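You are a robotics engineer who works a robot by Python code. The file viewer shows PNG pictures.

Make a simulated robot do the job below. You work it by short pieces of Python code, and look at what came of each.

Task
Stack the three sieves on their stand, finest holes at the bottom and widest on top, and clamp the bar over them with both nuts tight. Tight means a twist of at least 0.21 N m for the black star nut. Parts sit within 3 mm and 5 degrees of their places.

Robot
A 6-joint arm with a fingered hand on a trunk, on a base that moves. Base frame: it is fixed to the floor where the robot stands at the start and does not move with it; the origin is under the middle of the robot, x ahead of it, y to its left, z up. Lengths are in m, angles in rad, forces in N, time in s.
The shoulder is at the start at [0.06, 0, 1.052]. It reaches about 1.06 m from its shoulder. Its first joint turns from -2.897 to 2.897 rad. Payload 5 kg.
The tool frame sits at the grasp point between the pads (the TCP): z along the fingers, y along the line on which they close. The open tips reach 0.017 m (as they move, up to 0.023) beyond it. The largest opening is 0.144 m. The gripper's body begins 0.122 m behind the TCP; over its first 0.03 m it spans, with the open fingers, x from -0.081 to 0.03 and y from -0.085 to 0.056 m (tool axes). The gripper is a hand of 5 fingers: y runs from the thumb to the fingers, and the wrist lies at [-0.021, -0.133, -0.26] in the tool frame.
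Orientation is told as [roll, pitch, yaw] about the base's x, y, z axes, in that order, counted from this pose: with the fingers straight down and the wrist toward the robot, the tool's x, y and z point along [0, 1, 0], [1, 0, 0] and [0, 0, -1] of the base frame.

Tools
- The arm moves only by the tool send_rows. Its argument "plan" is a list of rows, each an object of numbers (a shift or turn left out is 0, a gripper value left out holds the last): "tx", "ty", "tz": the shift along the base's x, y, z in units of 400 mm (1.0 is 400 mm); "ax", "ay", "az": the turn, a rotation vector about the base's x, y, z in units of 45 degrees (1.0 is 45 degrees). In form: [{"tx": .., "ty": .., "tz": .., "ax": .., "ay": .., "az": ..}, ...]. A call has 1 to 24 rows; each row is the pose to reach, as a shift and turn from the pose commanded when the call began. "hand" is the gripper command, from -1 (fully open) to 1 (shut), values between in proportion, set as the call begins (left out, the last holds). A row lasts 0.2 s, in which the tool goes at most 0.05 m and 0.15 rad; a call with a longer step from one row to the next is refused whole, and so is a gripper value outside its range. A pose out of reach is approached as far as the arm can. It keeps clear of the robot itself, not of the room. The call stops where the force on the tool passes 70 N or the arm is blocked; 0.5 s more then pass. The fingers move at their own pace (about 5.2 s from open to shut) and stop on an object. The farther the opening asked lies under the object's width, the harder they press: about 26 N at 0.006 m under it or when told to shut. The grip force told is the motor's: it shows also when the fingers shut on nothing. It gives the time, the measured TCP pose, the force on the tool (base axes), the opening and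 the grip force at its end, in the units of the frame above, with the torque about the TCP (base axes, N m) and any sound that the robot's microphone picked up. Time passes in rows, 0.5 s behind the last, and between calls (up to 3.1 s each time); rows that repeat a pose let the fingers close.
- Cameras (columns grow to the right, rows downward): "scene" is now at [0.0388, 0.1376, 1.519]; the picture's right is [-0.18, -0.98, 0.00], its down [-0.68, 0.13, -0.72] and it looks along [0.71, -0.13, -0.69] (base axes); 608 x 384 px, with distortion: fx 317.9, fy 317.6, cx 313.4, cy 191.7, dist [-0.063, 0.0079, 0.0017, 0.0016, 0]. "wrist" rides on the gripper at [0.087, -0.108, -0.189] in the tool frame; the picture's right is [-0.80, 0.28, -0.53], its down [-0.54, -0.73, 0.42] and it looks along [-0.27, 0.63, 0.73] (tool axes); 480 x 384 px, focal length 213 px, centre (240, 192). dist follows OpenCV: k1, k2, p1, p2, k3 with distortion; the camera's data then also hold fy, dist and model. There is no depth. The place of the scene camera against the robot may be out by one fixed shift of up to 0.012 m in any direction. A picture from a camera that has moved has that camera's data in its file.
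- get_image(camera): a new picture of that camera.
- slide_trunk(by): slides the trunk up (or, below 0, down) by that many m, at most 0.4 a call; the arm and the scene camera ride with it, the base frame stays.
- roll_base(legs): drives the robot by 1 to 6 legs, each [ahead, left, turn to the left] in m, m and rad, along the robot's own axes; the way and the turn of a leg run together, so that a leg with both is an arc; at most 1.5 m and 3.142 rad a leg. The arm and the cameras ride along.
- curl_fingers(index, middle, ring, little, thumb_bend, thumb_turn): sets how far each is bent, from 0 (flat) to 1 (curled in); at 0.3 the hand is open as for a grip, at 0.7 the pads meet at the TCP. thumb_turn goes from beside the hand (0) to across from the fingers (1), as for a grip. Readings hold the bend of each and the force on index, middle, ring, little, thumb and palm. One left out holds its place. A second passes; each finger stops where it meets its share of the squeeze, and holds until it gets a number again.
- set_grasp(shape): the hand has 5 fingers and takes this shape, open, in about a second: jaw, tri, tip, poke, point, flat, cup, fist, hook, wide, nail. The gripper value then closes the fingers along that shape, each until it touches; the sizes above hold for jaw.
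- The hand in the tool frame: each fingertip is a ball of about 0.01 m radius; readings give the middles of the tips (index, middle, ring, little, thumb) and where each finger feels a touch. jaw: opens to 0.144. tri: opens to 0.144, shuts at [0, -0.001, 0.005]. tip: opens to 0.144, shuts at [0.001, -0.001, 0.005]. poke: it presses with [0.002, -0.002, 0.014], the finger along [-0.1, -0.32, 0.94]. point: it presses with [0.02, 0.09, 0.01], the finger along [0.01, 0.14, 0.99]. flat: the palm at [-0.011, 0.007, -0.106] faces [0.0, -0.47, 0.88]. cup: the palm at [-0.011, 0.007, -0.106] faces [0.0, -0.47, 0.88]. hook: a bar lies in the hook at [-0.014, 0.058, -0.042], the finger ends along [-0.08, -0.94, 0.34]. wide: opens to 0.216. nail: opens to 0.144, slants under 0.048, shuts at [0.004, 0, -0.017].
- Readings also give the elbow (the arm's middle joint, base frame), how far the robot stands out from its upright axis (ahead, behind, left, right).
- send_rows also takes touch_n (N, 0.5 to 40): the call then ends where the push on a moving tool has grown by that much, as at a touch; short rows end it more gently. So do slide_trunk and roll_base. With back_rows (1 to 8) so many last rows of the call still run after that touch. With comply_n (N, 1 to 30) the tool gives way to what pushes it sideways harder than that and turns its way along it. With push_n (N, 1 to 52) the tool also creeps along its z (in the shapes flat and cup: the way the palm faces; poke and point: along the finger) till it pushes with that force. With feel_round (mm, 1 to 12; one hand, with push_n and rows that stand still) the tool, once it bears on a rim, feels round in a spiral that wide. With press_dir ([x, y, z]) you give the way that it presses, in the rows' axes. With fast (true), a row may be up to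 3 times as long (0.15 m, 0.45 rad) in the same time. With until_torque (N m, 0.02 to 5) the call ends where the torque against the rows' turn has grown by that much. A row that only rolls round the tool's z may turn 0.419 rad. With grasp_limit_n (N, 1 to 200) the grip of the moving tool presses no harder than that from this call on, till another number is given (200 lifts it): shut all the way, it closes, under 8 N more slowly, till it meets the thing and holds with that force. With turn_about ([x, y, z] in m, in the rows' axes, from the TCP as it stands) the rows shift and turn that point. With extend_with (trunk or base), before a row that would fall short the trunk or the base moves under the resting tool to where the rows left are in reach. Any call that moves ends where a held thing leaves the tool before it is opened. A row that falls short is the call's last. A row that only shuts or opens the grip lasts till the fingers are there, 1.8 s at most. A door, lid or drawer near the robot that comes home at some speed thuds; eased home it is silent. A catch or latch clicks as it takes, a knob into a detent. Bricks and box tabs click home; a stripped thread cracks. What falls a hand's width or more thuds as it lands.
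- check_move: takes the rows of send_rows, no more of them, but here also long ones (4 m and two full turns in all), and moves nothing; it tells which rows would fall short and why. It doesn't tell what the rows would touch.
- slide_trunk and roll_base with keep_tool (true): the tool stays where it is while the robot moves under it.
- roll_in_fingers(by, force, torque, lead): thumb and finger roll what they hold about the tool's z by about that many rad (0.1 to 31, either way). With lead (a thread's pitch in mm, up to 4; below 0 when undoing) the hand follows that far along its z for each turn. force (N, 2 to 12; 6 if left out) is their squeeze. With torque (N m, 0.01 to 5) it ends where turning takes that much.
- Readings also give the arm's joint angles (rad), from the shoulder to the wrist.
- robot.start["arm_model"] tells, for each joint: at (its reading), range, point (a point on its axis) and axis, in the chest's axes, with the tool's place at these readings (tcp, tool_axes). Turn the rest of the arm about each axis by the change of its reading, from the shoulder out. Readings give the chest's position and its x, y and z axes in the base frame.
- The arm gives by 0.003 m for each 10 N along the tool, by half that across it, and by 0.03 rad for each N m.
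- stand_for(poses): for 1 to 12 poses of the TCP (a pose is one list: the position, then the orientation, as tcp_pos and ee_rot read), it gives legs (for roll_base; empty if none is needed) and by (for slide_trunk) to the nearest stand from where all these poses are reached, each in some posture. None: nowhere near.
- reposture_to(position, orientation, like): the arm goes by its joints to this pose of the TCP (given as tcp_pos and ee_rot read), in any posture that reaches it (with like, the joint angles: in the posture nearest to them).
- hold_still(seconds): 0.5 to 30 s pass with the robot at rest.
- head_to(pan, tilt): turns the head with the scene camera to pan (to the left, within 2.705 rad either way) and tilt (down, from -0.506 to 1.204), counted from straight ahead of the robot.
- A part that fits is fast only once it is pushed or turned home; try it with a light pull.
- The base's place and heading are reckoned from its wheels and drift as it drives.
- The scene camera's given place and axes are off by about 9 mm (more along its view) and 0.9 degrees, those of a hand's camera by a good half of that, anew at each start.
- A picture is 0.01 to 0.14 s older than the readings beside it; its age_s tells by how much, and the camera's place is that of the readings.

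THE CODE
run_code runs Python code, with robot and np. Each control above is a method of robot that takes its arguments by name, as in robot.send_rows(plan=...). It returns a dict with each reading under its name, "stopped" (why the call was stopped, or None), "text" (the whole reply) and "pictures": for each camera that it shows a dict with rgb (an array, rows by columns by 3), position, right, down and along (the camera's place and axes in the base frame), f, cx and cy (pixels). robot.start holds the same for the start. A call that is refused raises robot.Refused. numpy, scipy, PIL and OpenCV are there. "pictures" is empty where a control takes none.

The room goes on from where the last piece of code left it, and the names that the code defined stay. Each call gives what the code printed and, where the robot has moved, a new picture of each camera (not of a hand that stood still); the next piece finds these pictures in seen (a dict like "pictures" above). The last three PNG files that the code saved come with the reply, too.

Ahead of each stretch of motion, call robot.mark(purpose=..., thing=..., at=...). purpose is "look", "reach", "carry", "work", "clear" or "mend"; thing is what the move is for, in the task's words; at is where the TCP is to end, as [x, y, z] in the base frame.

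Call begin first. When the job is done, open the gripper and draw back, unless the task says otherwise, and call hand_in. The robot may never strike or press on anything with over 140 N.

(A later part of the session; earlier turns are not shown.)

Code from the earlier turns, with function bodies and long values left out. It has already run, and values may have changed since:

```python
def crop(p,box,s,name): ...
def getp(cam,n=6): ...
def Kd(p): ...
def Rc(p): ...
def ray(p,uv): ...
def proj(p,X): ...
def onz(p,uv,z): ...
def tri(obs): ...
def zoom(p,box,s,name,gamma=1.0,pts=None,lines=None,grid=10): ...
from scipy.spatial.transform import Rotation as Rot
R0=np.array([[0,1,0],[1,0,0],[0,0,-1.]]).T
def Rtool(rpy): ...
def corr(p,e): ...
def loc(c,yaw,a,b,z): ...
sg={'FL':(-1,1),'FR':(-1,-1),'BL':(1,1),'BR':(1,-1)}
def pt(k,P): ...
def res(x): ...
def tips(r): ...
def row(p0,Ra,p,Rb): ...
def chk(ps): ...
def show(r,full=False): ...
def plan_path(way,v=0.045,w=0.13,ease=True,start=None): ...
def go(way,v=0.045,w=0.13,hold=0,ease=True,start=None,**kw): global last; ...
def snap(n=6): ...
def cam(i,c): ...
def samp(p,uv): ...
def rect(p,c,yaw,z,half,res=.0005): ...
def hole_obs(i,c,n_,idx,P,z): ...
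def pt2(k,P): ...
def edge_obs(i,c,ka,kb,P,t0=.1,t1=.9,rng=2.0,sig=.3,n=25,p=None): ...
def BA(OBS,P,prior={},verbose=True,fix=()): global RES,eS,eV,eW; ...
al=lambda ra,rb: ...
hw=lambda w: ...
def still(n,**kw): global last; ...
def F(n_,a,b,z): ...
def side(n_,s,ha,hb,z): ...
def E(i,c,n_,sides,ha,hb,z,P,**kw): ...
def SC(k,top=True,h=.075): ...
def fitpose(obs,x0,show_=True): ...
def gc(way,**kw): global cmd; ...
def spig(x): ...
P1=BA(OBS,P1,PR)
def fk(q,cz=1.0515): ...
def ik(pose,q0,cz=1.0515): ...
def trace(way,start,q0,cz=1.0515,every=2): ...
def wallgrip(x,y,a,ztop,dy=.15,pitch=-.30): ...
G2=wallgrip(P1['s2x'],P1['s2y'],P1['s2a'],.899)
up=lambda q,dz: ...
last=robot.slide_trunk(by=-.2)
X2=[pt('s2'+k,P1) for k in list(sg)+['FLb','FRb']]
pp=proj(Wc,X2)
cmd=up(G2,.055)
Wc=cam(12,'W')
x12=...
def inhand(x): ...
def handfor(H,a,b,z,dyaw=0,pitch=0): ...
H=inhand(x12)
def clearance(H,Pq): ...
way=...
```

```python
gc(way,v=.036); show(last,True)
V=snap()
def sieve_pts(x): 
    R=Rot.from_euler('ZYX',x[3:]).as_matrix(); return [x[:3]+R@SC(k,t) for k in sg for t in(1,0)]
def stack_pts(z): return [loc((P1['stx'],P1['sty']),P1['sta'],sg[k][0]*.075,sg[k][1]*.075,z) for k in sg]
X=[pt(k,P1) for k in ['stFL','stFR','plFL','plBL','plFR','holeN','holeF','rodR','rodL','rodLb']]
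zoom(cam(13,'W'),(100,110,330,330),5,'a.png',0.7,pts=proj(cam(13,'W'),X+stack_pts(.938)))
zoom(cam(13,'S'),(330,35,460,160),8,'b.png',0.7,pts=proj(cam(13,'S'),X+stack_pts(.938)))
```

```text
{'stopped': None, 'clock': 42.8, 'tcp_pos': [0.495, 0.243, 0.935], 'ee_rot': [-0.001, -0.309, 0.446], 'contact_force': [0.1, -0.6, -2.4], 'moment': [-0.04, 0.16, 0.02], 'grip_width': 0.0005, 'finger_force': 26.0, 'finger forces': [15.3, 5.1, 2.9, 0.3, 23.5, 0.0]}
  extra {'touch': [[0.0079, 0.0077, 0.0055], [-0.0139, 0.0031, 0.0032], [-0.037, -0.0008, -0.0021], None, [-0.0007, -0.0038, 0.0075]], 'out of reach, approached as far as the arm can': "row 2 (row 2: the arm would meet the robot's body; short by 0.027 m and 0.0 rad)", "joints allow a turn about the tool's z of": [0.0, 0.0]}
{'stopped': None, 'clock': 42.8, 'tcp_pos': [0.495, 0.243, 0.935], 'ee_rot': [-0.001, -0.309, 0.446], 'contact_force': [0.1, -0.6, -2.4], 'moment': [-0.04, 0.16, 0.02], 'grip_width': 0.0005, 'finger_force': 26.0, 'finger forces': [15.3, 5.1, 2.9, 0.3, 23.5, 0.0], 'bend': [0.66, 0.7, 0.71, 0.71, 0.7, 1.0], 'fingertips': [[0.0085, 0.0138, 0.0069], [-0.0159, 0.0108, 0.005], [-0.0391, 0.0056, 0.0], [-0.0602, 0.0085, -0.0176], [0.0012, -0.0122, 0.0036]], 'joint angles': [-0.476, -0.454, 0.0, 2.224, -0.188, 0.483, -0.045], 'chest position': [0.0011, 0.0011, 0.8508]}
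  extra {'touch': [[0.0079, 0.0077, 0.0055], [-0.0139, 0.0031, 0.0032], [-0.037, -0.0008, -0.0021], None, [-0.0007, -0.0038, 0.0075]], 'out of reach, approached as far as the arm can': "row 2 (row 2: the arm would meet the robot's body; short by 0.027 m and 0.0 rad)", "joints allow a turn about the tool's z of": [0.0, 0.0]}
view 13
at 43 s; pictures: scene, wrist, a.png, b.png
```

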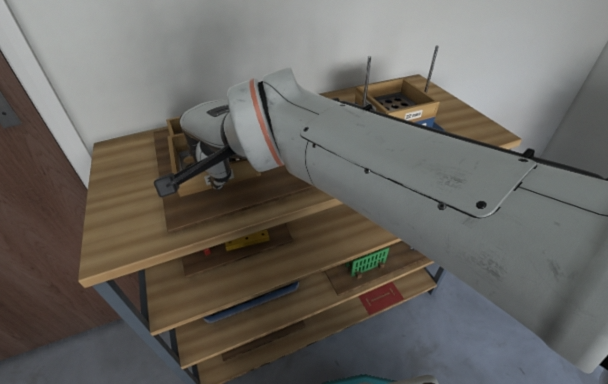

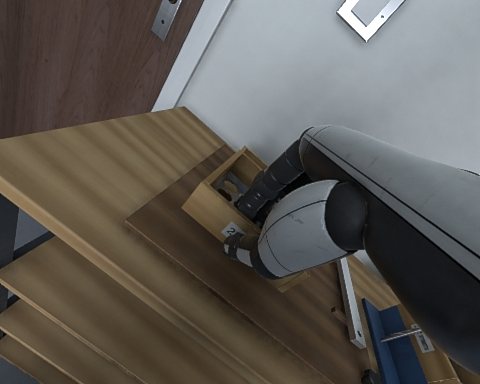

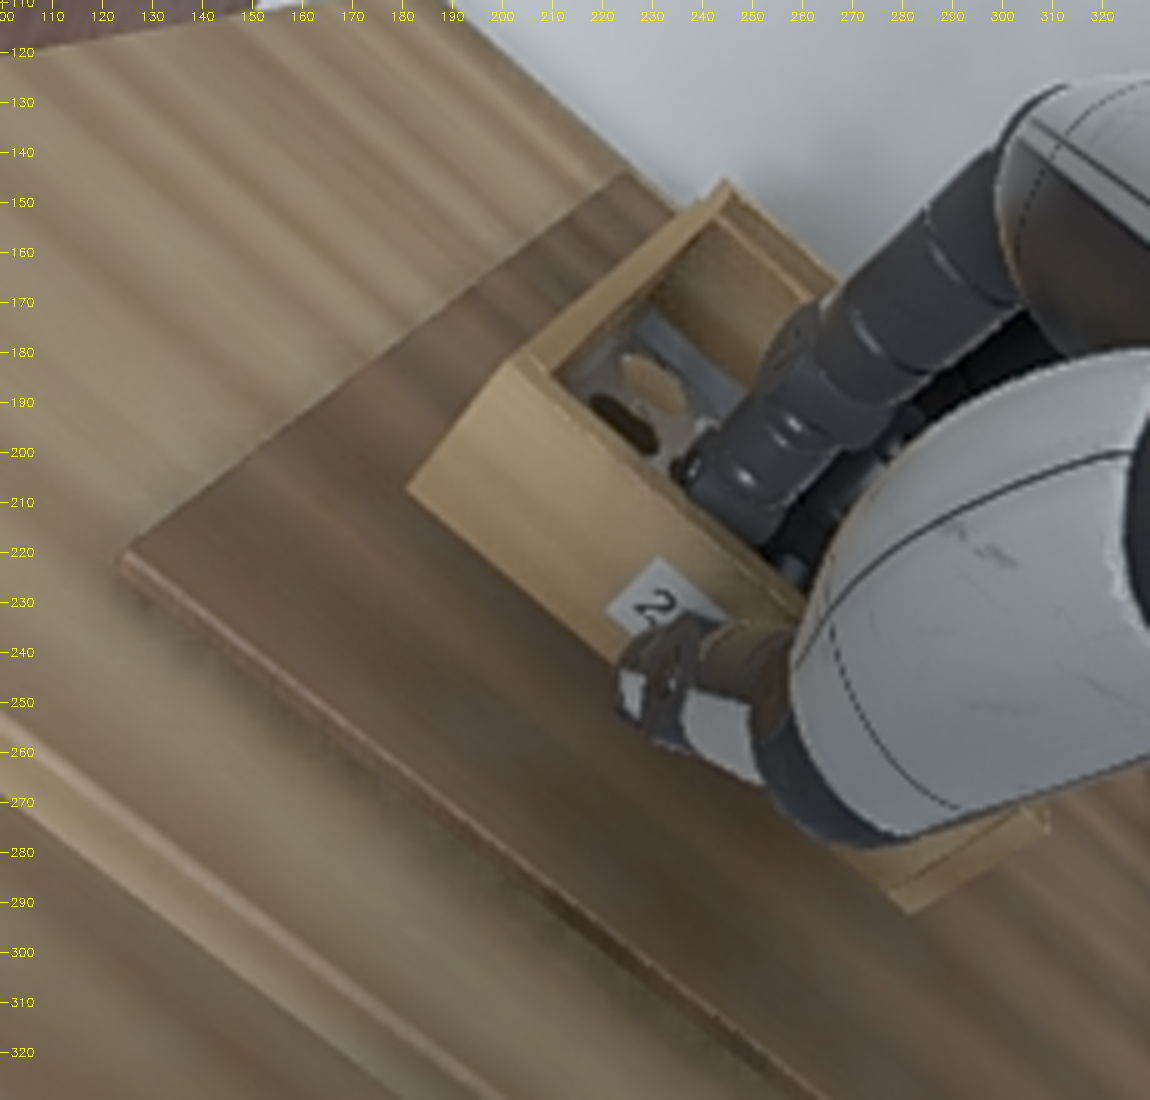

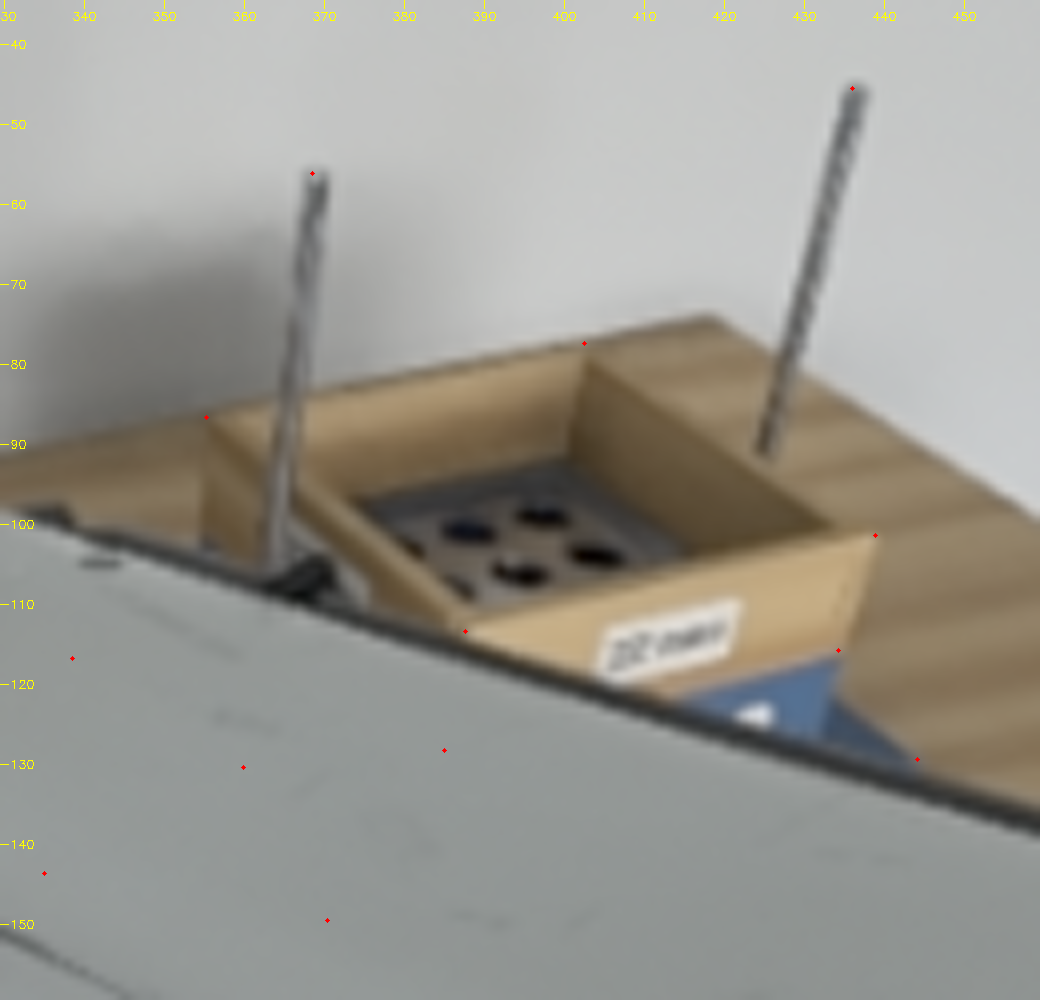

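```python
cur=lambda:list(last['tcp_pos'])+list(last['ee_rot'])
cmd=cur()
def check(way,**kw): 
    t=robot.check_move(plan=plan_path(way,start=cmd,**kw)[0])['text'].split('\n')[0]; print(t); return t.startswith('every row')
way=[[.56,.235,1.03,0,-.33,.45],handfor(H,-.02,.24,1.13),handfor(H,0,.01,1.13),handfor(H,0,0,1.12),handfor(H,0,0,1.002)]
clearance(H,plan_path(way,start=cmd,v=.038)[1]); trace(way,cmd,last['joint angles'],.851); check(way,v=.038)
print(robot.check_move(plan=[dict(tx=0)])['text']); print(tips(last))
```

```text
[ 0.505  0.241  0.95  -0.001 -0.312  0.447] bottom 0.917 rods [0.299 0.489]
[ 0.525  0.233  0.98  -0.001 -0.319  0.448] bottom 0.947 rods [0.287 0.477]
[ 0.543  0.217  1.008 -0.002 -0.325  0.45 ] bottom 0.976 rods [0.268 0.458]
[ 0.557  0.194  1.032 -0.004 -0.331  0.451] bottom 1.002 rods [0.242 0.432]
[ 0.568  0.165  1.053 -0.006 -0.335  0.453] bottom 1.022 rods [0.212 0.402]
[ 0.575  0.133  1.068 -0.008 -0.338  0.454] bottom 1.039 rods [0.179 0.369]
[ 0.58   0.099  1.08  -0.011 -0.341  0.456] bottom 1.051 rods [0.144 0.334]
[ 0.586  0.064  1.09  -0.013 -0.343  0.457] bottom 1.062 rods [0.109 0.299]
[ 0.594  0.029  1.098 -0.015 -0.345  0.458] bottom 1.07 rods [0.074 0.263]
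[ 0.602 -0.006  1.104 -0.016 -0.346  0.458] bottom 1.076 rods [0.037 0.227]
[ 0.612 -0.041  1.108 -0.017 -0.347  0.459] bottom 1.08 rods [0.001 0.191]
[ 0.623 -0.076  1.109 -0.018 -0.347  0.459] bottom 1.082 rods [-0.003  0.154]
[ 0.634 -0.111  1.109 -0.018 -0.347  0.459] bottom 1.082 rods [-0.003  0.118]
[ 0.645 -0.146  1.109 -0.018 -0.347  0.459] bottom 1.082 rods [-0.003  0.081]
[ 0.657 -0.181  1.108 -0.018 -0.347  0.459] bottom 1.08 rods [-0.003  0.045]
[ 0.664 -0.205  1.091 -0.018 -0.347  0.459] bottom 1.064 rods [0.014 0.019]
[ 0.665 -0.207  1.055 -0.018 -0.347  0.459] bottom 1.027 rods [0.016 0.018]
[ 0.665 -0.207  1.018 -0.018 -0.347  0.459] bottom 0.991 rods [0.017 0.017]
[ 0.665 -0.208  0.992 -0.018 -0.347  0.459] bottom 0.965 rods [0.017 0.017]
[ 0.665 -0.208  0.981 -0.018 -0.347  0.459] bottom 0.954 rods [0.017 0.017]
[ 0.51  0.24  0.95 -0.   -0.31  0.45] [-0.46 -0.43  2.17 -0.15  0.52 -0.11] 
[ 0.55  0.21  1.02 -0.   -0.33  0.45] [-0.3  -0.36  1.96  0.04  0.68 -0.44] 
[ 0.57  0.14  1.07 -0.01 -0.34  0.45] [-0.08 -0.32  1.82  0.23  0.87 -0.79] 
[ 0.59  0.05  1.09 -0.01 -0.34  0.46] [ 0.16 -0.26  1.71  0.36  1.06 -1.1 ] 
[ 0.61 -0.03  1.11 -0.02 -0.35  0.46] [ 0.36 -0.14  1.56  0.42  1.24 -1.33] 
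[ 0.63 -0.11  1.11 -0.02 -0.35  0.46] [ 0.52  0.03  1.38  0.44  1.39 -1.48] 
[ 0.66 -0.2   1.11 -0.02 -0.35  0.46] [ 0.63  0.24  1.13  0.43  1.53 -1.58] 
[ 0.66 -0.21  1.03 -0.02 -0.35  0.46] [ 0.65  0.22  1.36  0.55  1.38 -1.71] 
[ 0.66 -0.21  0.98 -0.02 -0.35  0.46] [ 0.65  0.22  1.47  0.61  1.31 -1.78] 
every row is in reach
every row is in reach
fingertips at the last pose, as now bent (base frame): [[0.507, 0.256, 0.934], [0.513, 0.233, 0.934], [0.518, 0.209, 0.938], [0.524, 0.189, 0.956], [0.487, 0.239, 0.929]]
[[0.5051 0.2572 0.9326]
 [0.5125 0.2337 0.9335]
 [0.5167 0.21   0.9367]
 [0.5234 0.1899 0.9544]
 [0.485  0.2395 0.9279]]
at 43 s; pictures: scene, wrist
```

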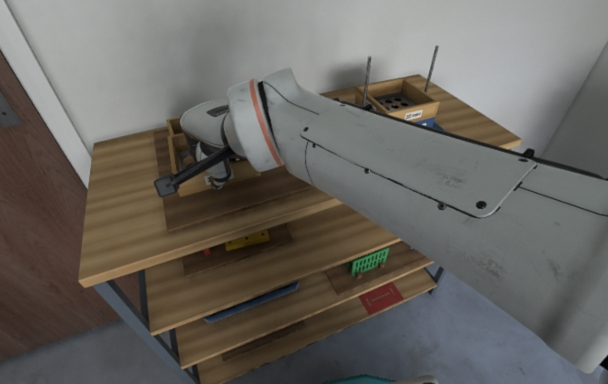

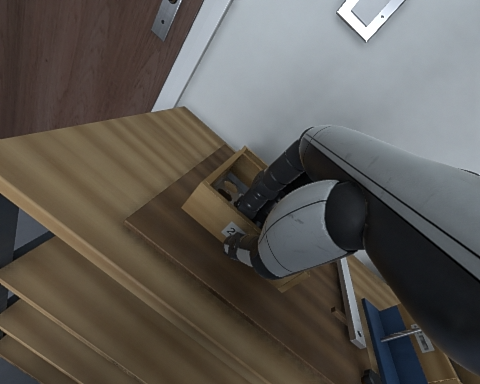

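```python
def gc(way,**kw):
    global cmd
    assert check(way,**{k:kw[k] for k in('v','w','ease') if k in kw})
    r=go(way,start=cmd,**kw); q=way[-1]
    cmd=cur() if (r['stopped'] or 'out of reach' in r['text']) else (list(q) if len(q)==6 else [*q[:3],0,0,q[3]])
    return r
gc(way,v=.038); show(last,True)
V=snap()
zoom(cam(14,'W'),(100,110,330,330),5,'a.png',0.7,pts=proj(cam(14,'W'),X+stack_pts(.938)))
zoom(cam(14,'S'),(330,35,460,160),8,'b.png',0.7,pts=proj(cam(14,'S'),X+stack_pts(.938)))
```

```text
every row is in reach
{'stopped': None, 'clock': 48.0, 'tcp_pos': [0.666, -0.2083, 0.9815], 'ee_rot': [-0.022, -0.349, 0.457], 'contact_force': [-0.2, -0.4, -2.8], 'moment': [-0.06, 0.18, 0.01], 'grip_width': 0.0005, 'finger_force': 25.8, 'finger forces': [16.2, 5.2, 4.0, 0.2, 25.7, 0.0]}
  extra {'touch': [[0.0083, 0.0068, 0.0031], [-0.0146, 0.0028, 0.0028], [-0.0384, -0.0007, -0.0018], None, [-0.0004, -0.0049, 0.0081]], "joints allow a turn about the tool's z of": [2.967, -1.047]}
{'stopped': None, 'clock': 48.0, 'tcp_pos': [0.666, -0.2083, 0.9815], 'ee_rot': [-0.022, -0.349, 0.457], 'contact_force': [-0.2, -0.4, -2.8], 'moment': [-0.06, 0.18, 0.01], 'grip_width': 0.0005, 'finger_force': 25.8, 'finger forces': [16.2, 5.2, 4.0, 0.2, 25.7, 0.0], 'bend': [0.67, 0.7, 0.71, 0.71, 0.7, 1.0], 'fingertips': [[0.0085, 0.0138, 0.0069], [-0.0152, 0.0103, 0.0048], [-0.0399, 0.0057, 0.0007], [-0.0591, 0.0085, -0.0175], [-0.0001, -0.012, 0.0043]], 'joint angles': [0.649, 0.215, 0.0, 1.471, 0.621, 1.297, -1.784], 'chest position': [0.0, 0.0001, 0.8502]}
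  extra {'touch': [[0.0083, 0.0068, 0.0031], [-0.0146, 0.0028, 0.0028], [-0.0384, -0.0007, -0.0018], None, [-0.0004, -0.0049, 0.0081]], "joints allow a turn about the tool's z of": [2.967, -1.047]}
view 14
at 48 s; pictures: scene, wrist, a.png, b.png
```

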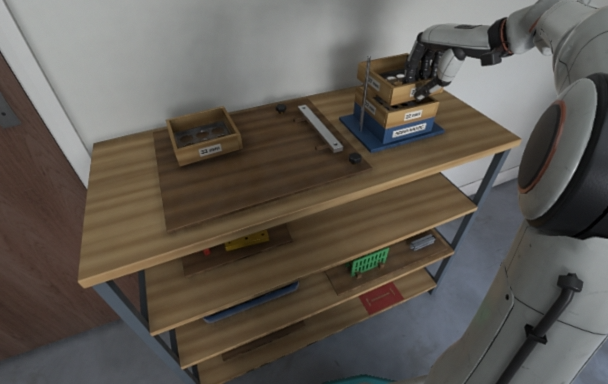

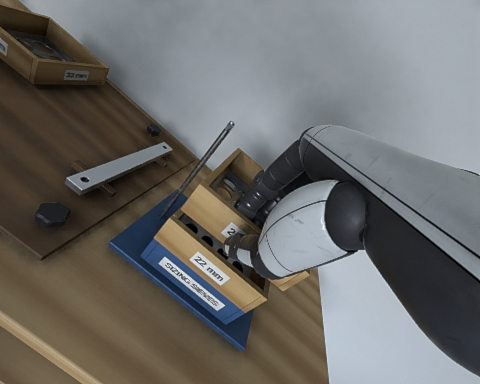

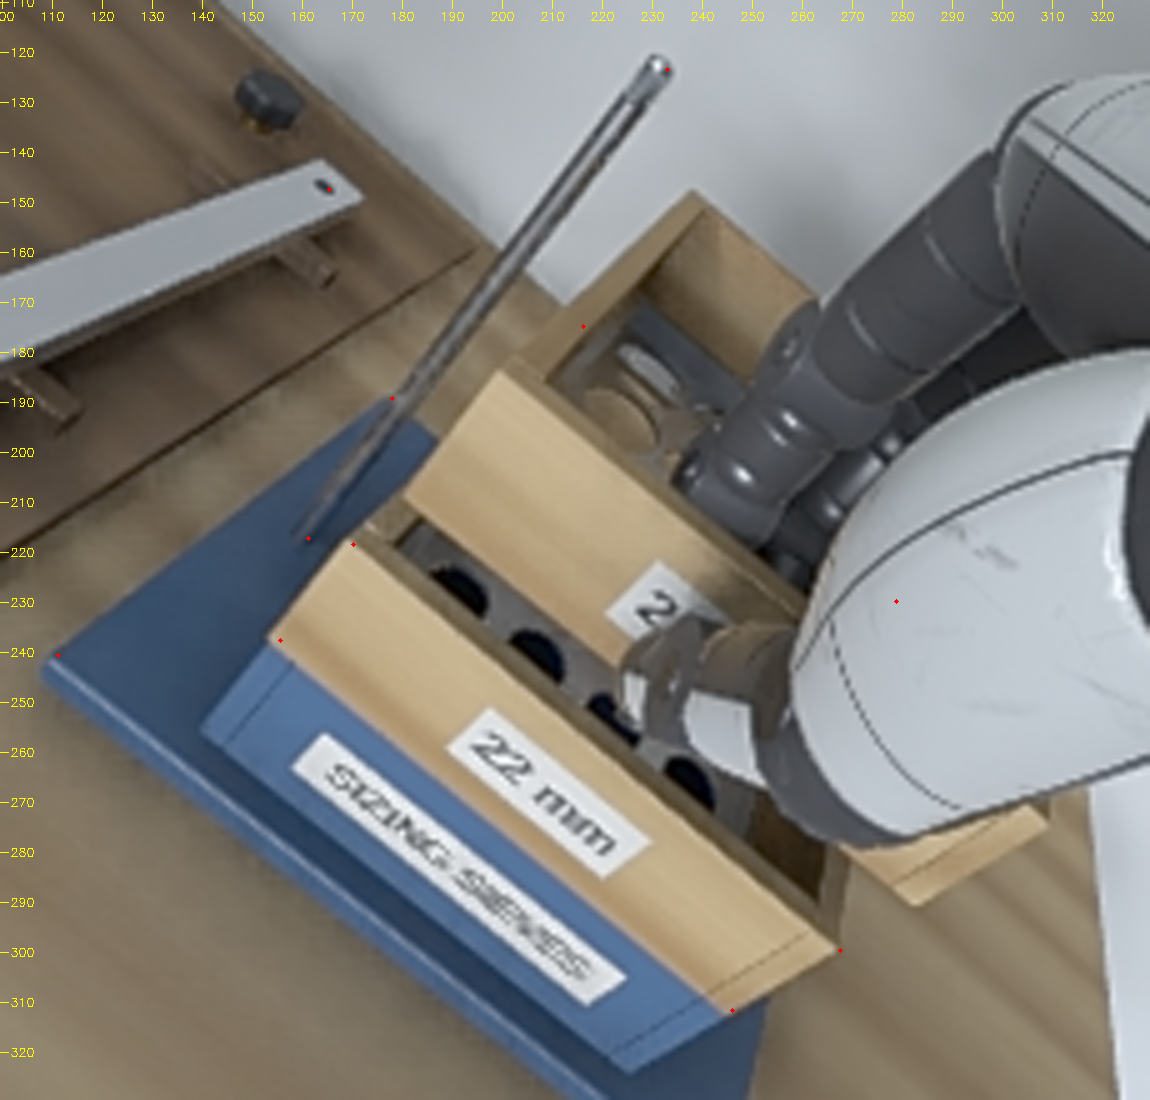

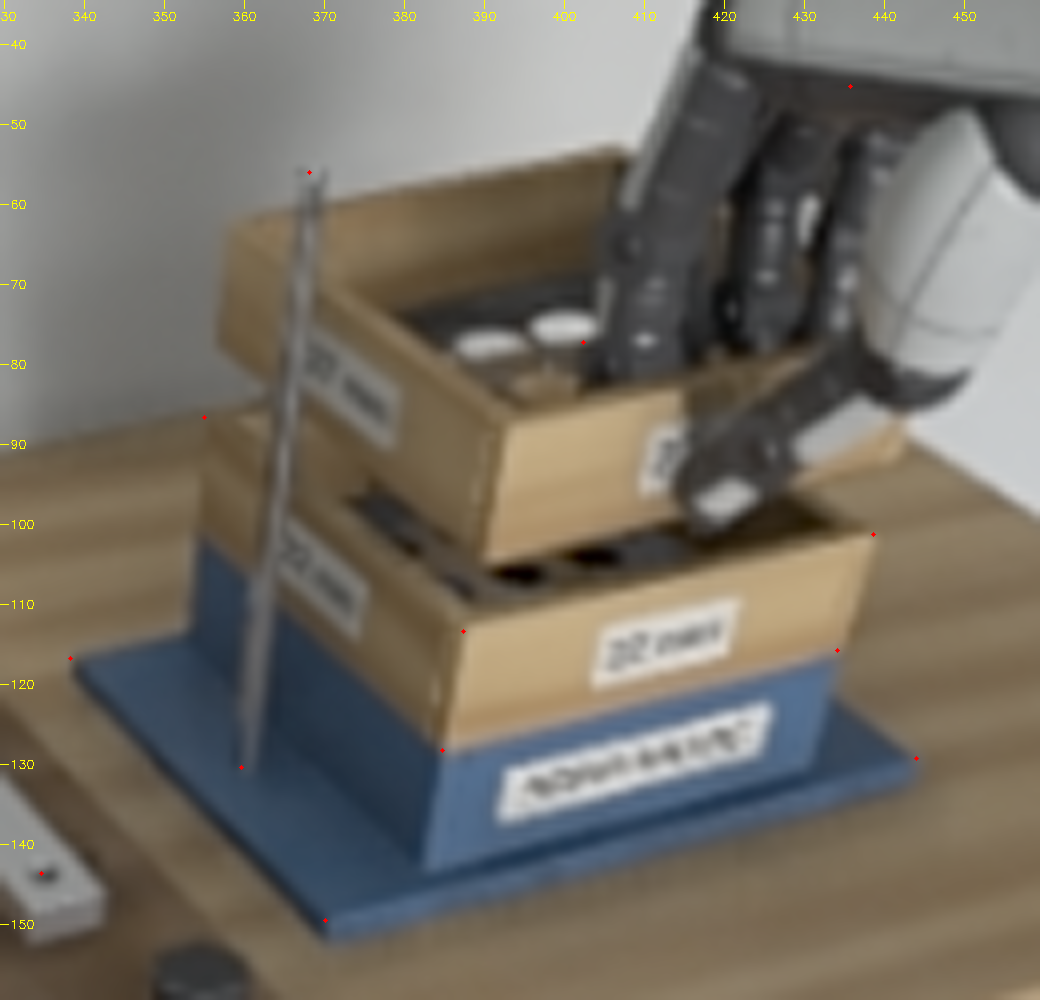

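```python
Wc=cam(14,'W');Sc=cam(14,'S')
xa=fitpose([(Wc,SC('FL'),(168.6,217),.6),(Wc,SC('FL',0),(153.2,236.7),.5),(Wc,SC('FR'),(267.3,299.5),.5),(Wc,SC('FR',0),(245.7,312.8),.5),(Sc,SC('FL'),(387.3,113.2),.5),(Sc,SC('FR'),(439.3,101.5),.5),(Sc,SC('BL'),(355.2,86.7),.6),(Sc,SC('BL',0),(354,101.7),.5),(Sc,SC('FL',0),(384.7,128.7),.5)],np.array([.739,-.2,.938,.23,0,0]))
xb=fitpose([(Wc,SC('FL'),(200,183.3),.6),(Wc,SC('FL',0),(180,208.3),.5),(Wc,SC('BL'),(238,147.3),.5),(Wc,SC('FR'),(309.3,274.5),.5),(Wc,SC('FR',0),(282.5,291),.5),(Sc,SC('FL'),(392.3,88.3),.5),(Sc,SC('FL',0),(389.5,105.5),.5),(Sc,SC('FR',0),(442.3,92),.6),(Sc,SC('BL'),(357.7,62.3),.6),(Sc,SC('BL',0),(356.3,78),.5)],np.array([.739,-.2,1,.23,0,0]))
print(xb-xa); spig(xb)
```

```text
pos [ 0.7364 -0.199   0.9387] yaw,pitch,roll [ 0.2239  0.016  -0.0039] sd [0.0007 0.0004 0.0009 0.0072 0.0098 0.0076] res [ 0.1  0.1 -0.1  0.  -0.2  0.5  0.3  0.3 -0.3  0.1 -0.6 -0.7 -0.4  0.9 -0.4 -0.8  0.1 -0.7]
pos [ 0.7384 -0.1999  1.0024] yaw,pitch,roll [ 0.2428 -0.0172 -0.0177] sd [0.0008 0.0004 0.0006 0.0056 0.0062 0.007 ] res [-1.9  0.4  0.4 -0.9 -0.   0.4 -0.1  1.4  0.9 -0.   0.2  0.1  0.1 -1.4 -1.4 -0.4 -1.   0.5 -1.  -0.3]
[ 0.0019 -0.0009  0.0637  0.0189 -0.0333 -0.0138]
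FL [-0.0659  0.0641  0.9521]
FR [-0.0643 -0.0669  0.9544]
BL [0.0651 0.0657 0.9544]
BR [ 0.0667 -0.0652  0.9567]
TCP in sieve [-0.0726  0.0096 -0.0195] hand rel. ypr [ 0.2069 -0.3358  0.0002]
at 48 s; pictures: none, as the robot has not moved
```

```python
d=np.array([-.0018,.0015,0,.008,.018,-.012])
q=np.array(cmd)+d
gc([up(q,-.010),up(q,-.028)],v=.005,touch_n=6)
V=snap()
zoom(cam(15,'W'),(100,110,330,330),5,'a.png',0.7)
zoom(cam(15,'S'),(330,35,460,160),8,'b.png',0.7,pts=proj(cam(15,'S'),stack_pts(.978)))
```

```text
every row is in reach
{'stopped': "stopped in row 8: the force on the tool changed by as much as was asked; the commanded pose now lies on the row's line, as far along as the tool got", 'clock': 50.0, 'tcp_pos': [0.6646, -0.2068, 0.9606], 'ee_rot': [-0.013, -0.334, 0.443], 'contact_force': [-1.0, -0.4, 0.2], 'moment': [0.06, 0.1, -0.06], 'grip_width': 0.0013, 'finger_force': 26.0, 'finger forces': [16.9, 5.1, 3.3, 0.0, 25.9, 0.1]}
  extra {'touch': [[0.0092, 0.007, 0.0042], [-0.0133, 0.0032, 0.0033], [-0.0381, -0.0009, -0.0021], None, [-0.0021, -0.0048, 0.0066]], "joints allow a turn about the tool's z of": [0.873, -1.047], 'stopped in row 8': "the force on the tool changed by as much as was asked; the commanded pose now lies on the row's line, as far along as the tool got"}
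view 15
at 50 s; pictures: scene, wrist, a.png, b.png
```

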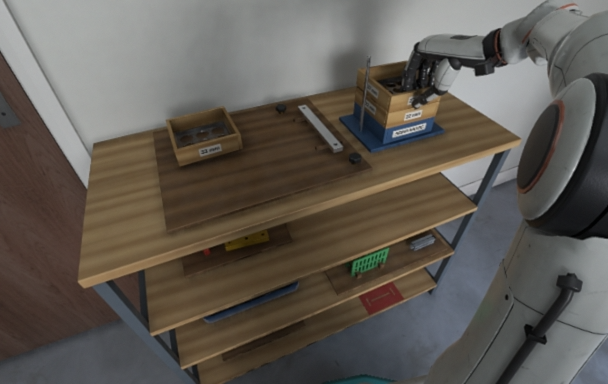

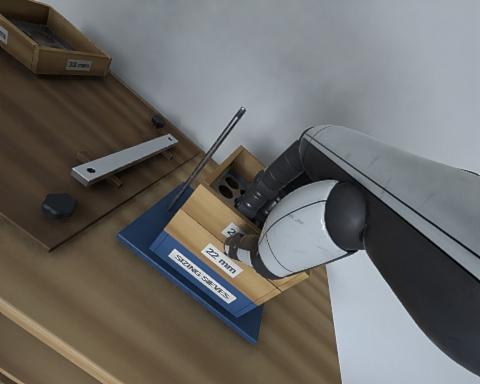

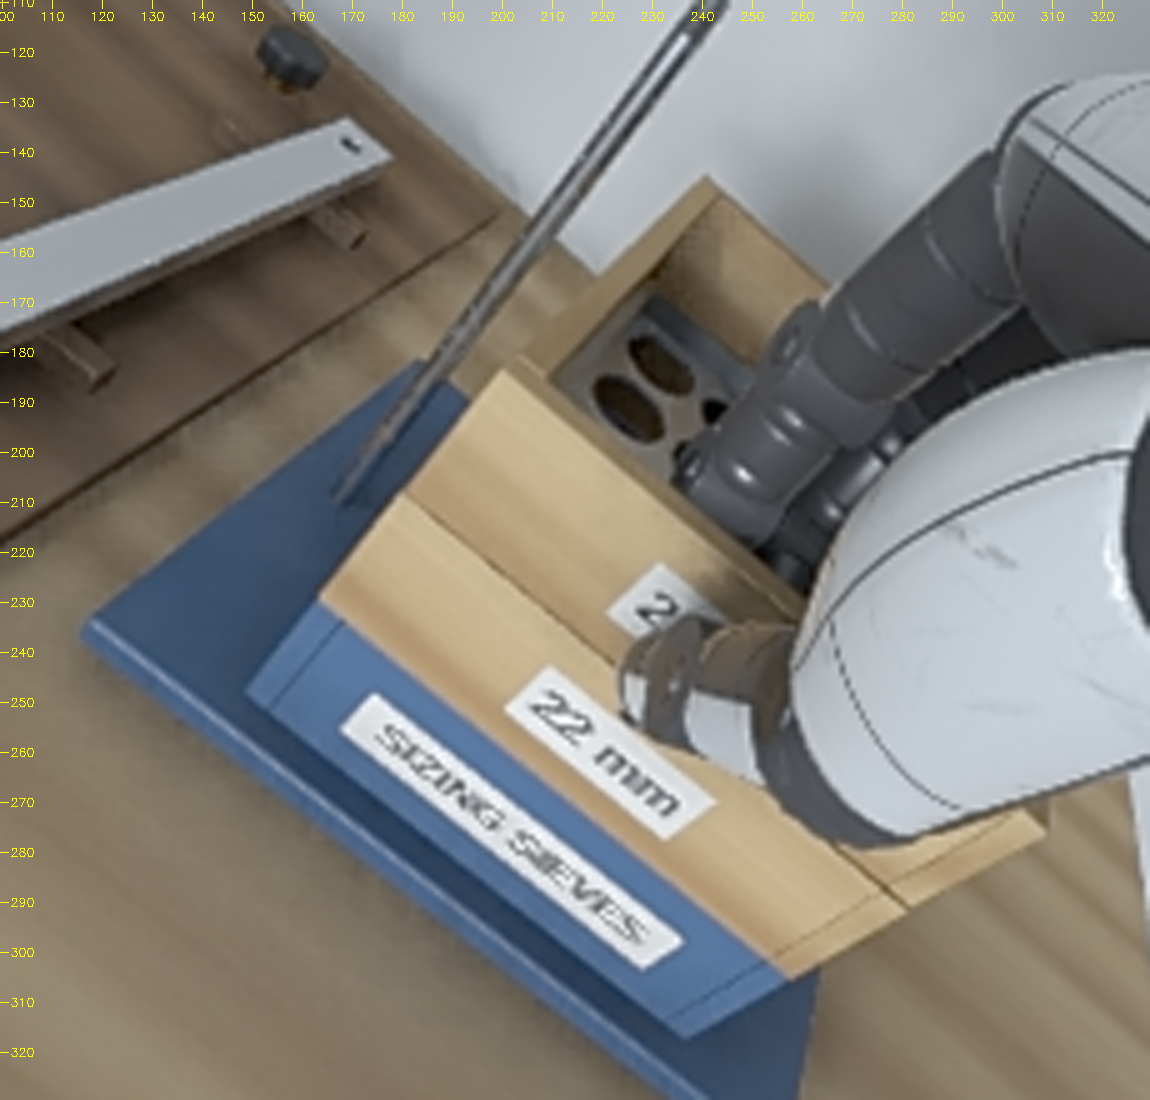

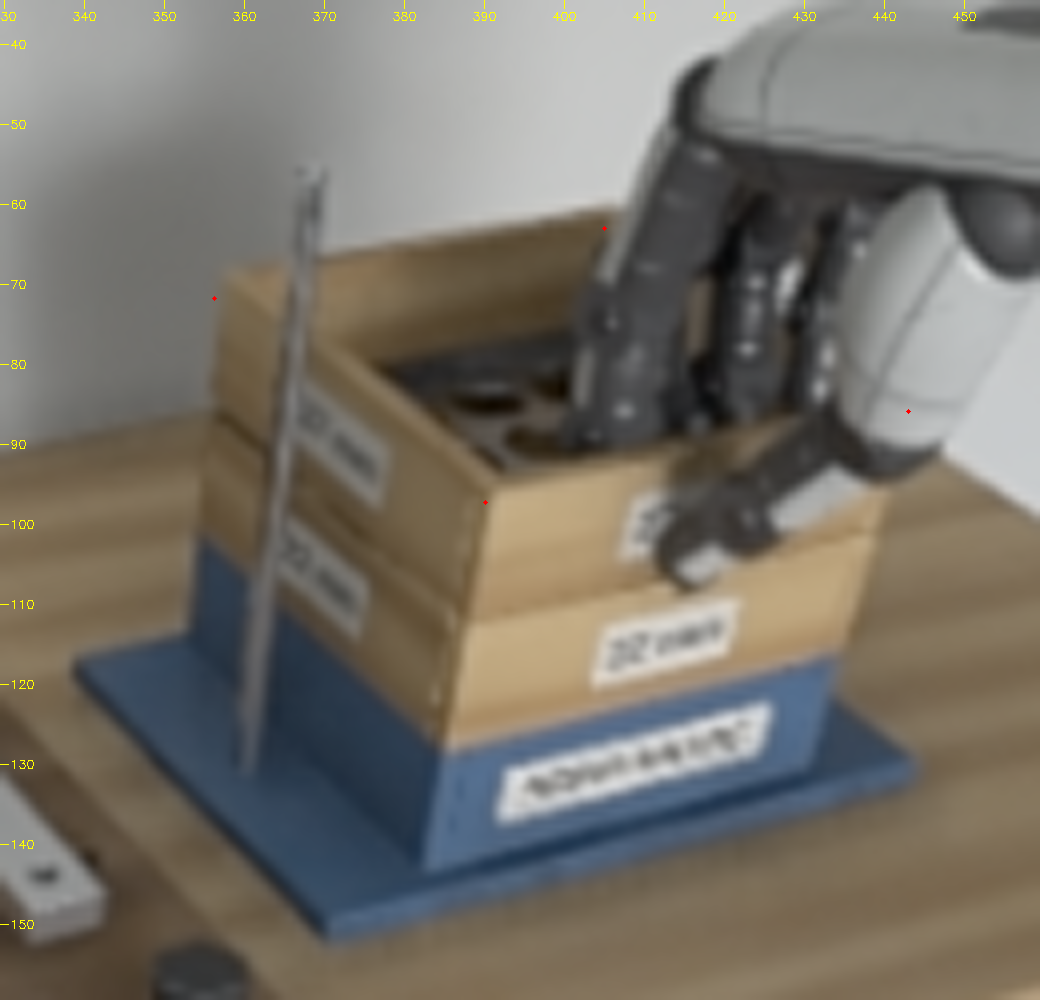

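```python
robot.mark(purpose='clear',thing='middle sieve (27 mm)',at=[cmd[0],cmd[1],1.03])
still(3,hand=hw(.028))
V=snap()
zoom(cam(16,'W'),(100,110,330,330),5,'a.png',0.7)
zoom(cam(16,'S'),(330,35,460,160),8,'b.png',0.7,pts=proj(cam(16,'S'),stack_pts(.980)))
```

```text
{'stopped': None, 'clock': 51.8, 'tcp_pos': [0.6648, -0.2065, 0.9602], 'ee_rot': [-0.009, -0.328, 0.447], 'contact_force': [-0.5, -0.4, 0.1], 'moment': [0.04, -0.04, 0.02], 'grip_width': 0.0303, 'finger_force': 0.1, 'finger forces': [0.1, 0.0, 0.0, 0.0, 0.1, 0.1], 'bend': [0.63, 0.63, 0.62, 0.62, 0.61, 1.0], 'fingertips': [[0.0071, 0.0246, 0.005], [-0.0155, 0.0235, 0.0053], [-0.0392, 0.0238, 0.0], [-0.0604, 0.0279, -0.0176], [-0.0006, -0.0259, 0.004]], 'joint angles': [0.641, 0.218, 0.0, 1.508, 0.623, 1.269, -1.782], 'chest position': [0.0, 0.0001, 0.8502]}
  extra {'mean force': [-0.38, -0.48, 0.33], "joints allow a turn about the tool's z of": [0.873, -1.047]}
view 16
at 52 s; pictures: scene, wrist, a.png, b.png
```

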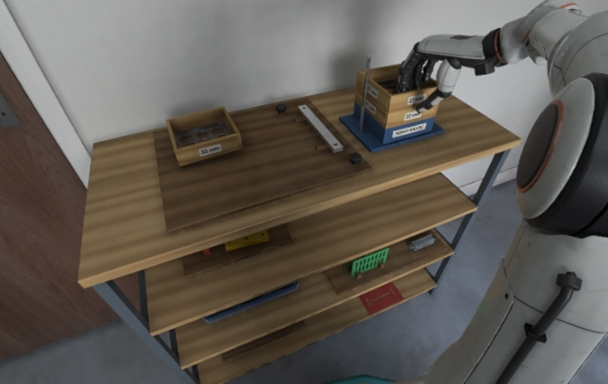

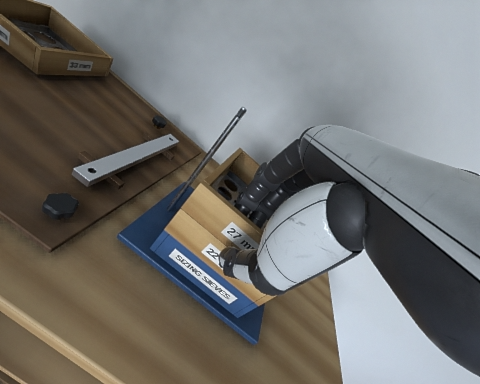

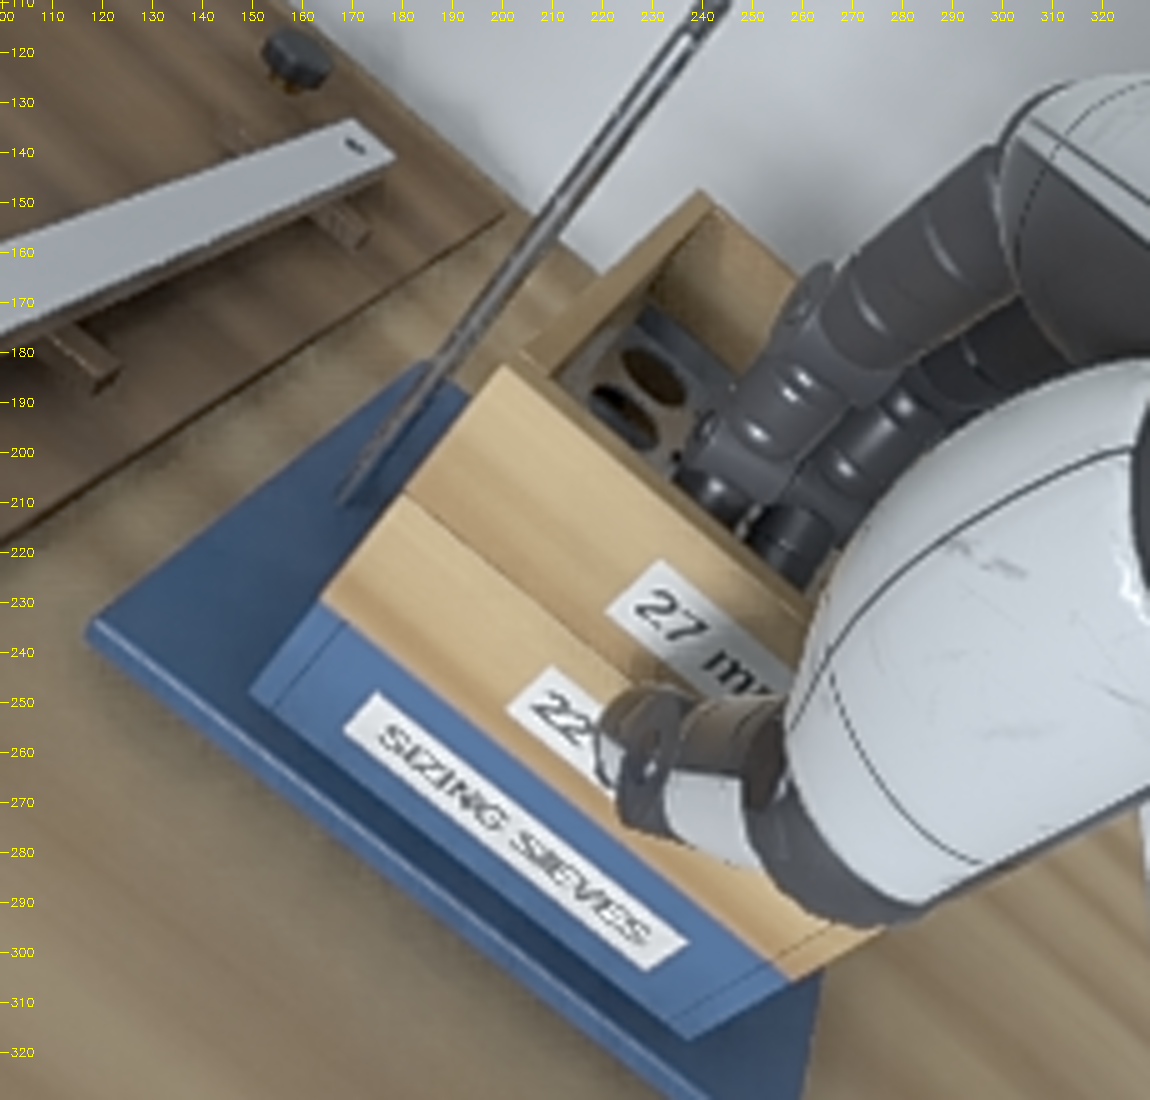

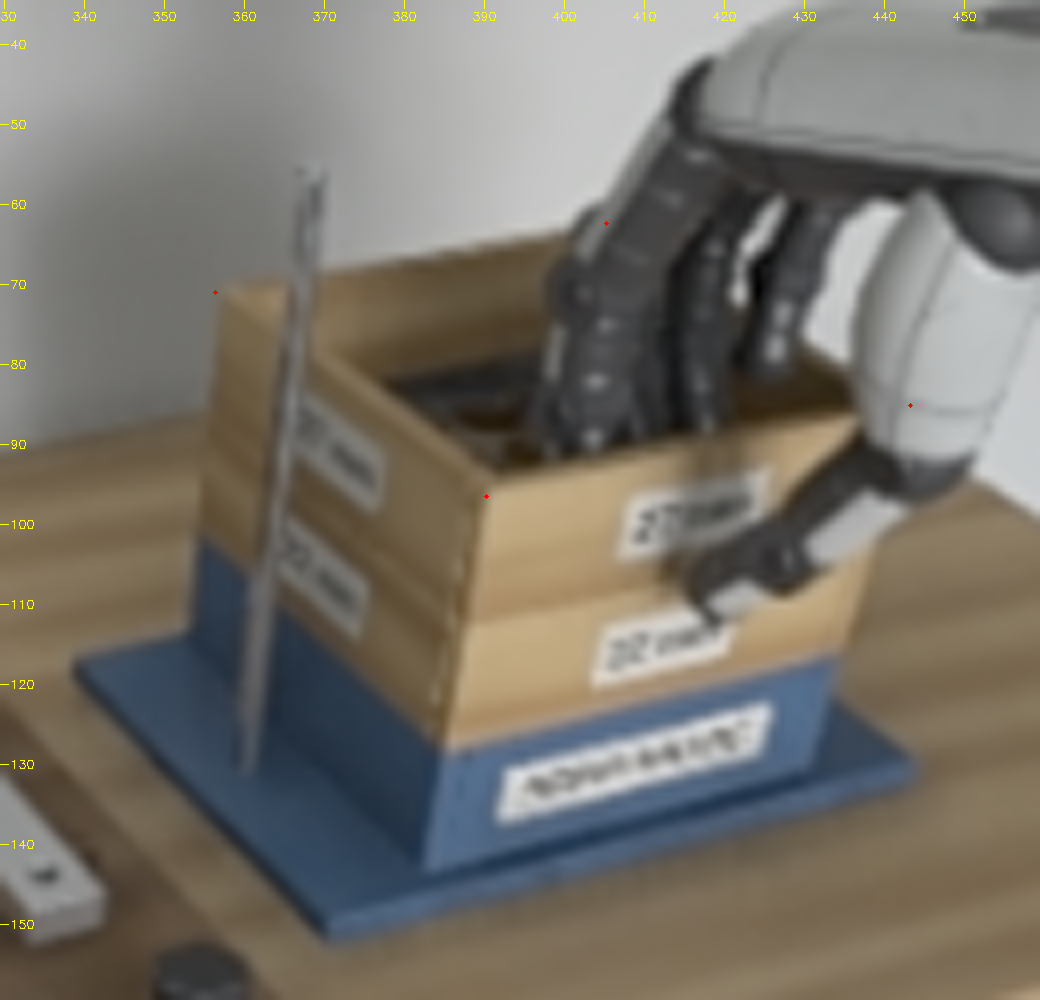

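```python
PUT2=cur()
G3=wallgrip(P1['s3x']-.001,P1['s3y'],P1['s3a'],.899,dy=.18,pitch=-.32)
robot.mark(purpose='reach',thing='widest sieve (33 mm)',at=G3[:3])
cmd=cur()
way=[up(cmd,.095),[.59,-.11,1.05,0,-.32,.45],up(G3,.14),up(G3,.05)]
print(plan_path(way,start=cmd)[1][:7])
gc(way)
V=snap()
Wc=cam(17,'W')
pp=proj(Wc,[pt('s3'+k,P1) for k in list(sg)+['FLb','FRb']]);print(pp)
zoom(Wc,(130,140,310,320),6,'a.png',0.7,pts=pp)
```

```text
[[ 0.6643 -0.2058  0.9816 -0.0089 -0.3279  0.447 ]
 [ 0.6581 -0.1979  1.0231 -0.0082 -0.3273  0.4473]
 [ 0.6391 -0.1734  1.0506 -0.0059 -0.3253  0.448 ]
 [ 0.6168 -0.1374  1.0513 -0.0031 -0.3227  0.449 ]
 [ 0.6095 -0.0953  1.0484 -0.0016 -0.3214  0.4497]
 [ 0.6094 -0.0526  1.0452 -0.0008 -0.3207  0.4503]
 [ 0.6129 -0.01    1.042  -0.0003 -0.3203  0.4508]]
every row is in reach
{'stopped': None, 'clock': 56.0, 'tcp_pos': [0.6665, 0.2797, 0.9298], 'ee_rot': [-0.004, -0.324, 0.448], 'contact_force': [-0.3, -0.8, -0.3], 'moment': [0.01, 0.02, 0.0], 'grip_width': 0.0299, 'finger_force': 0.1, 'finger forces': [0.0, 0.1, 0.1, 0.1, 0.0, 0.0]}
  extra {"joints allow a turn about the tool's z of": [0.0, 0.0]}
view 17
[[176.0213 217.2767]
 [277.6502 295.3203]
 [219.1822 168.4898]
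 [284.2896 222.5265]
 [160.5912 236.7539]
 [255.856  307.7466]]
at 56 s; pictures: scene, wrist, a.png
```

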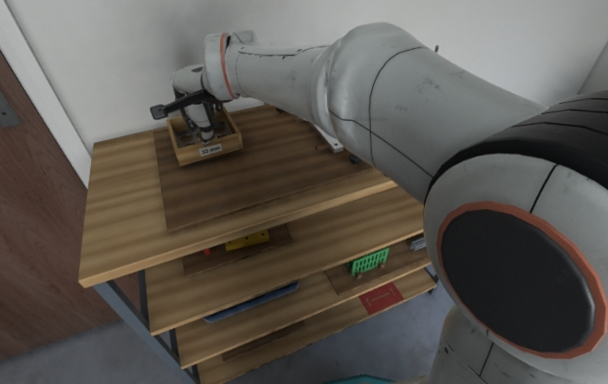

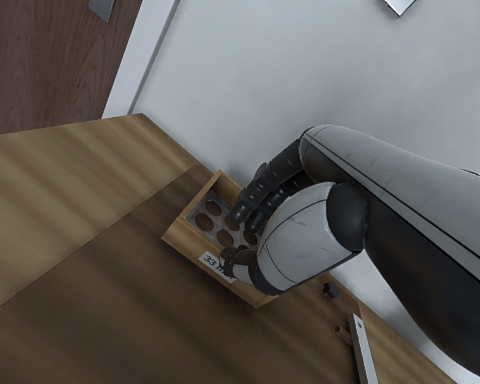

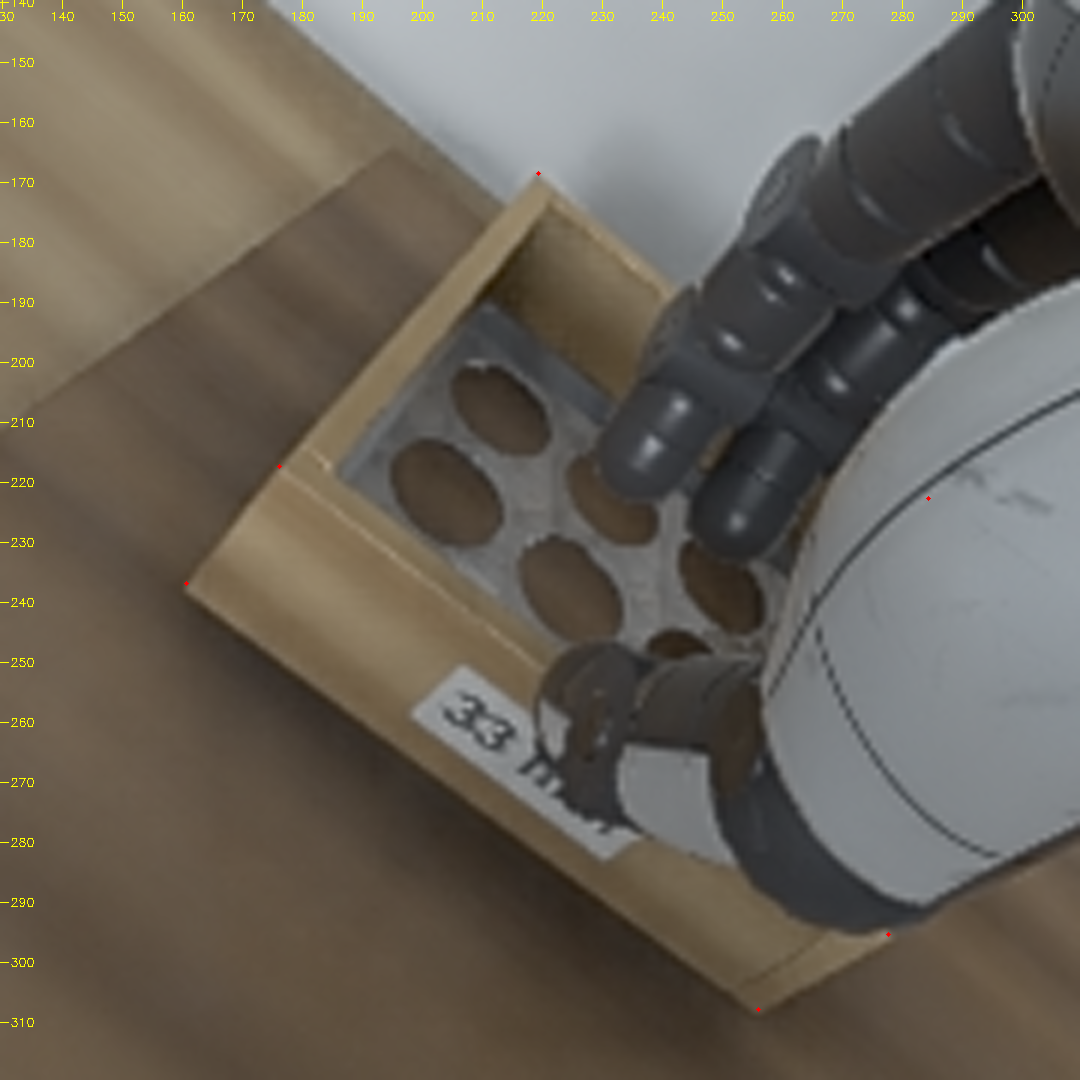

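```python
gc([G3],v=.022,hand=hw(.024))
still(5,hand=1)
V=snap()
zoom(cam(18,'W'),(100,110,330,330),5,'a.png',0.7,pts=[(200,183.3),(180,208.3),(238,147.3),(309.3,274.5),(282.5,291)])
```

```text
every row is in reach
{'stopped': None, 'clock': 57.3, 'tcp_pos': [0.6673, 0.2797, 0.8796], 'ee_rot': [-0.003, -0.324, 0.446], 'contact_force': [0.7, -0.1, 1.0], 'moment': [-0.01, -0.02, 0.01], 'grip_width': 0.0238, 'finger_force': 0.0, 'finger forces': [0.0, 0.1, 0.0, 0.0, 0.0, 0.0]}
  extra {"joints allow a turn about the tool's z of": [0.0, 0.0]}
{'stopped': None, 'clock': 59.4, 'tcp_pos': [0.6673, 0.2797, 0.8792], 'ee_rot': [0.001, -0.32, 0.447], 'contact_force': [-0.4, 0.2, -0.2], 'moment': [0.06, 0.08, 0.02], 'grip_width': 0.0045, 'finger_force': 25.9, 'finger forces': [12.2, 6.5, 2.6, 0.0, 21.2, 0.0], 'bend': [0.68, 0.7, 0.71, 0.71, 0.68, 1.0], 'fingertips': [[0.0078, 0.0134, 0.0058], [-0.0156, 0.0096, 0.0056], [-0.0383, 0.0076, -0.001], [-0.0593, 0.0103, -0.0184], [0.0013, -0.0127, 0.0029]], 'joint angles': [-0.379, 0.072, 0.0, 1.881, 0.185, 0.265, -0.351], 'chest position': [0.0001, 0.0009, 0.851]}
  extra {'mean force': [0.21, 0.17, 0.12], 'touch': [[0.0095, 0.0074, 0.0035], [-0.014, 0.0025, 0.0032], [-0.0368, -0.0005, -0.0021], None, [-0.0016, -0.0038, 0.0056]], "joints allow a turn about the tool's z of": [0.0, 0.0]}
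view 18
at 59 s; pictures: scene, wrist, a.png
```

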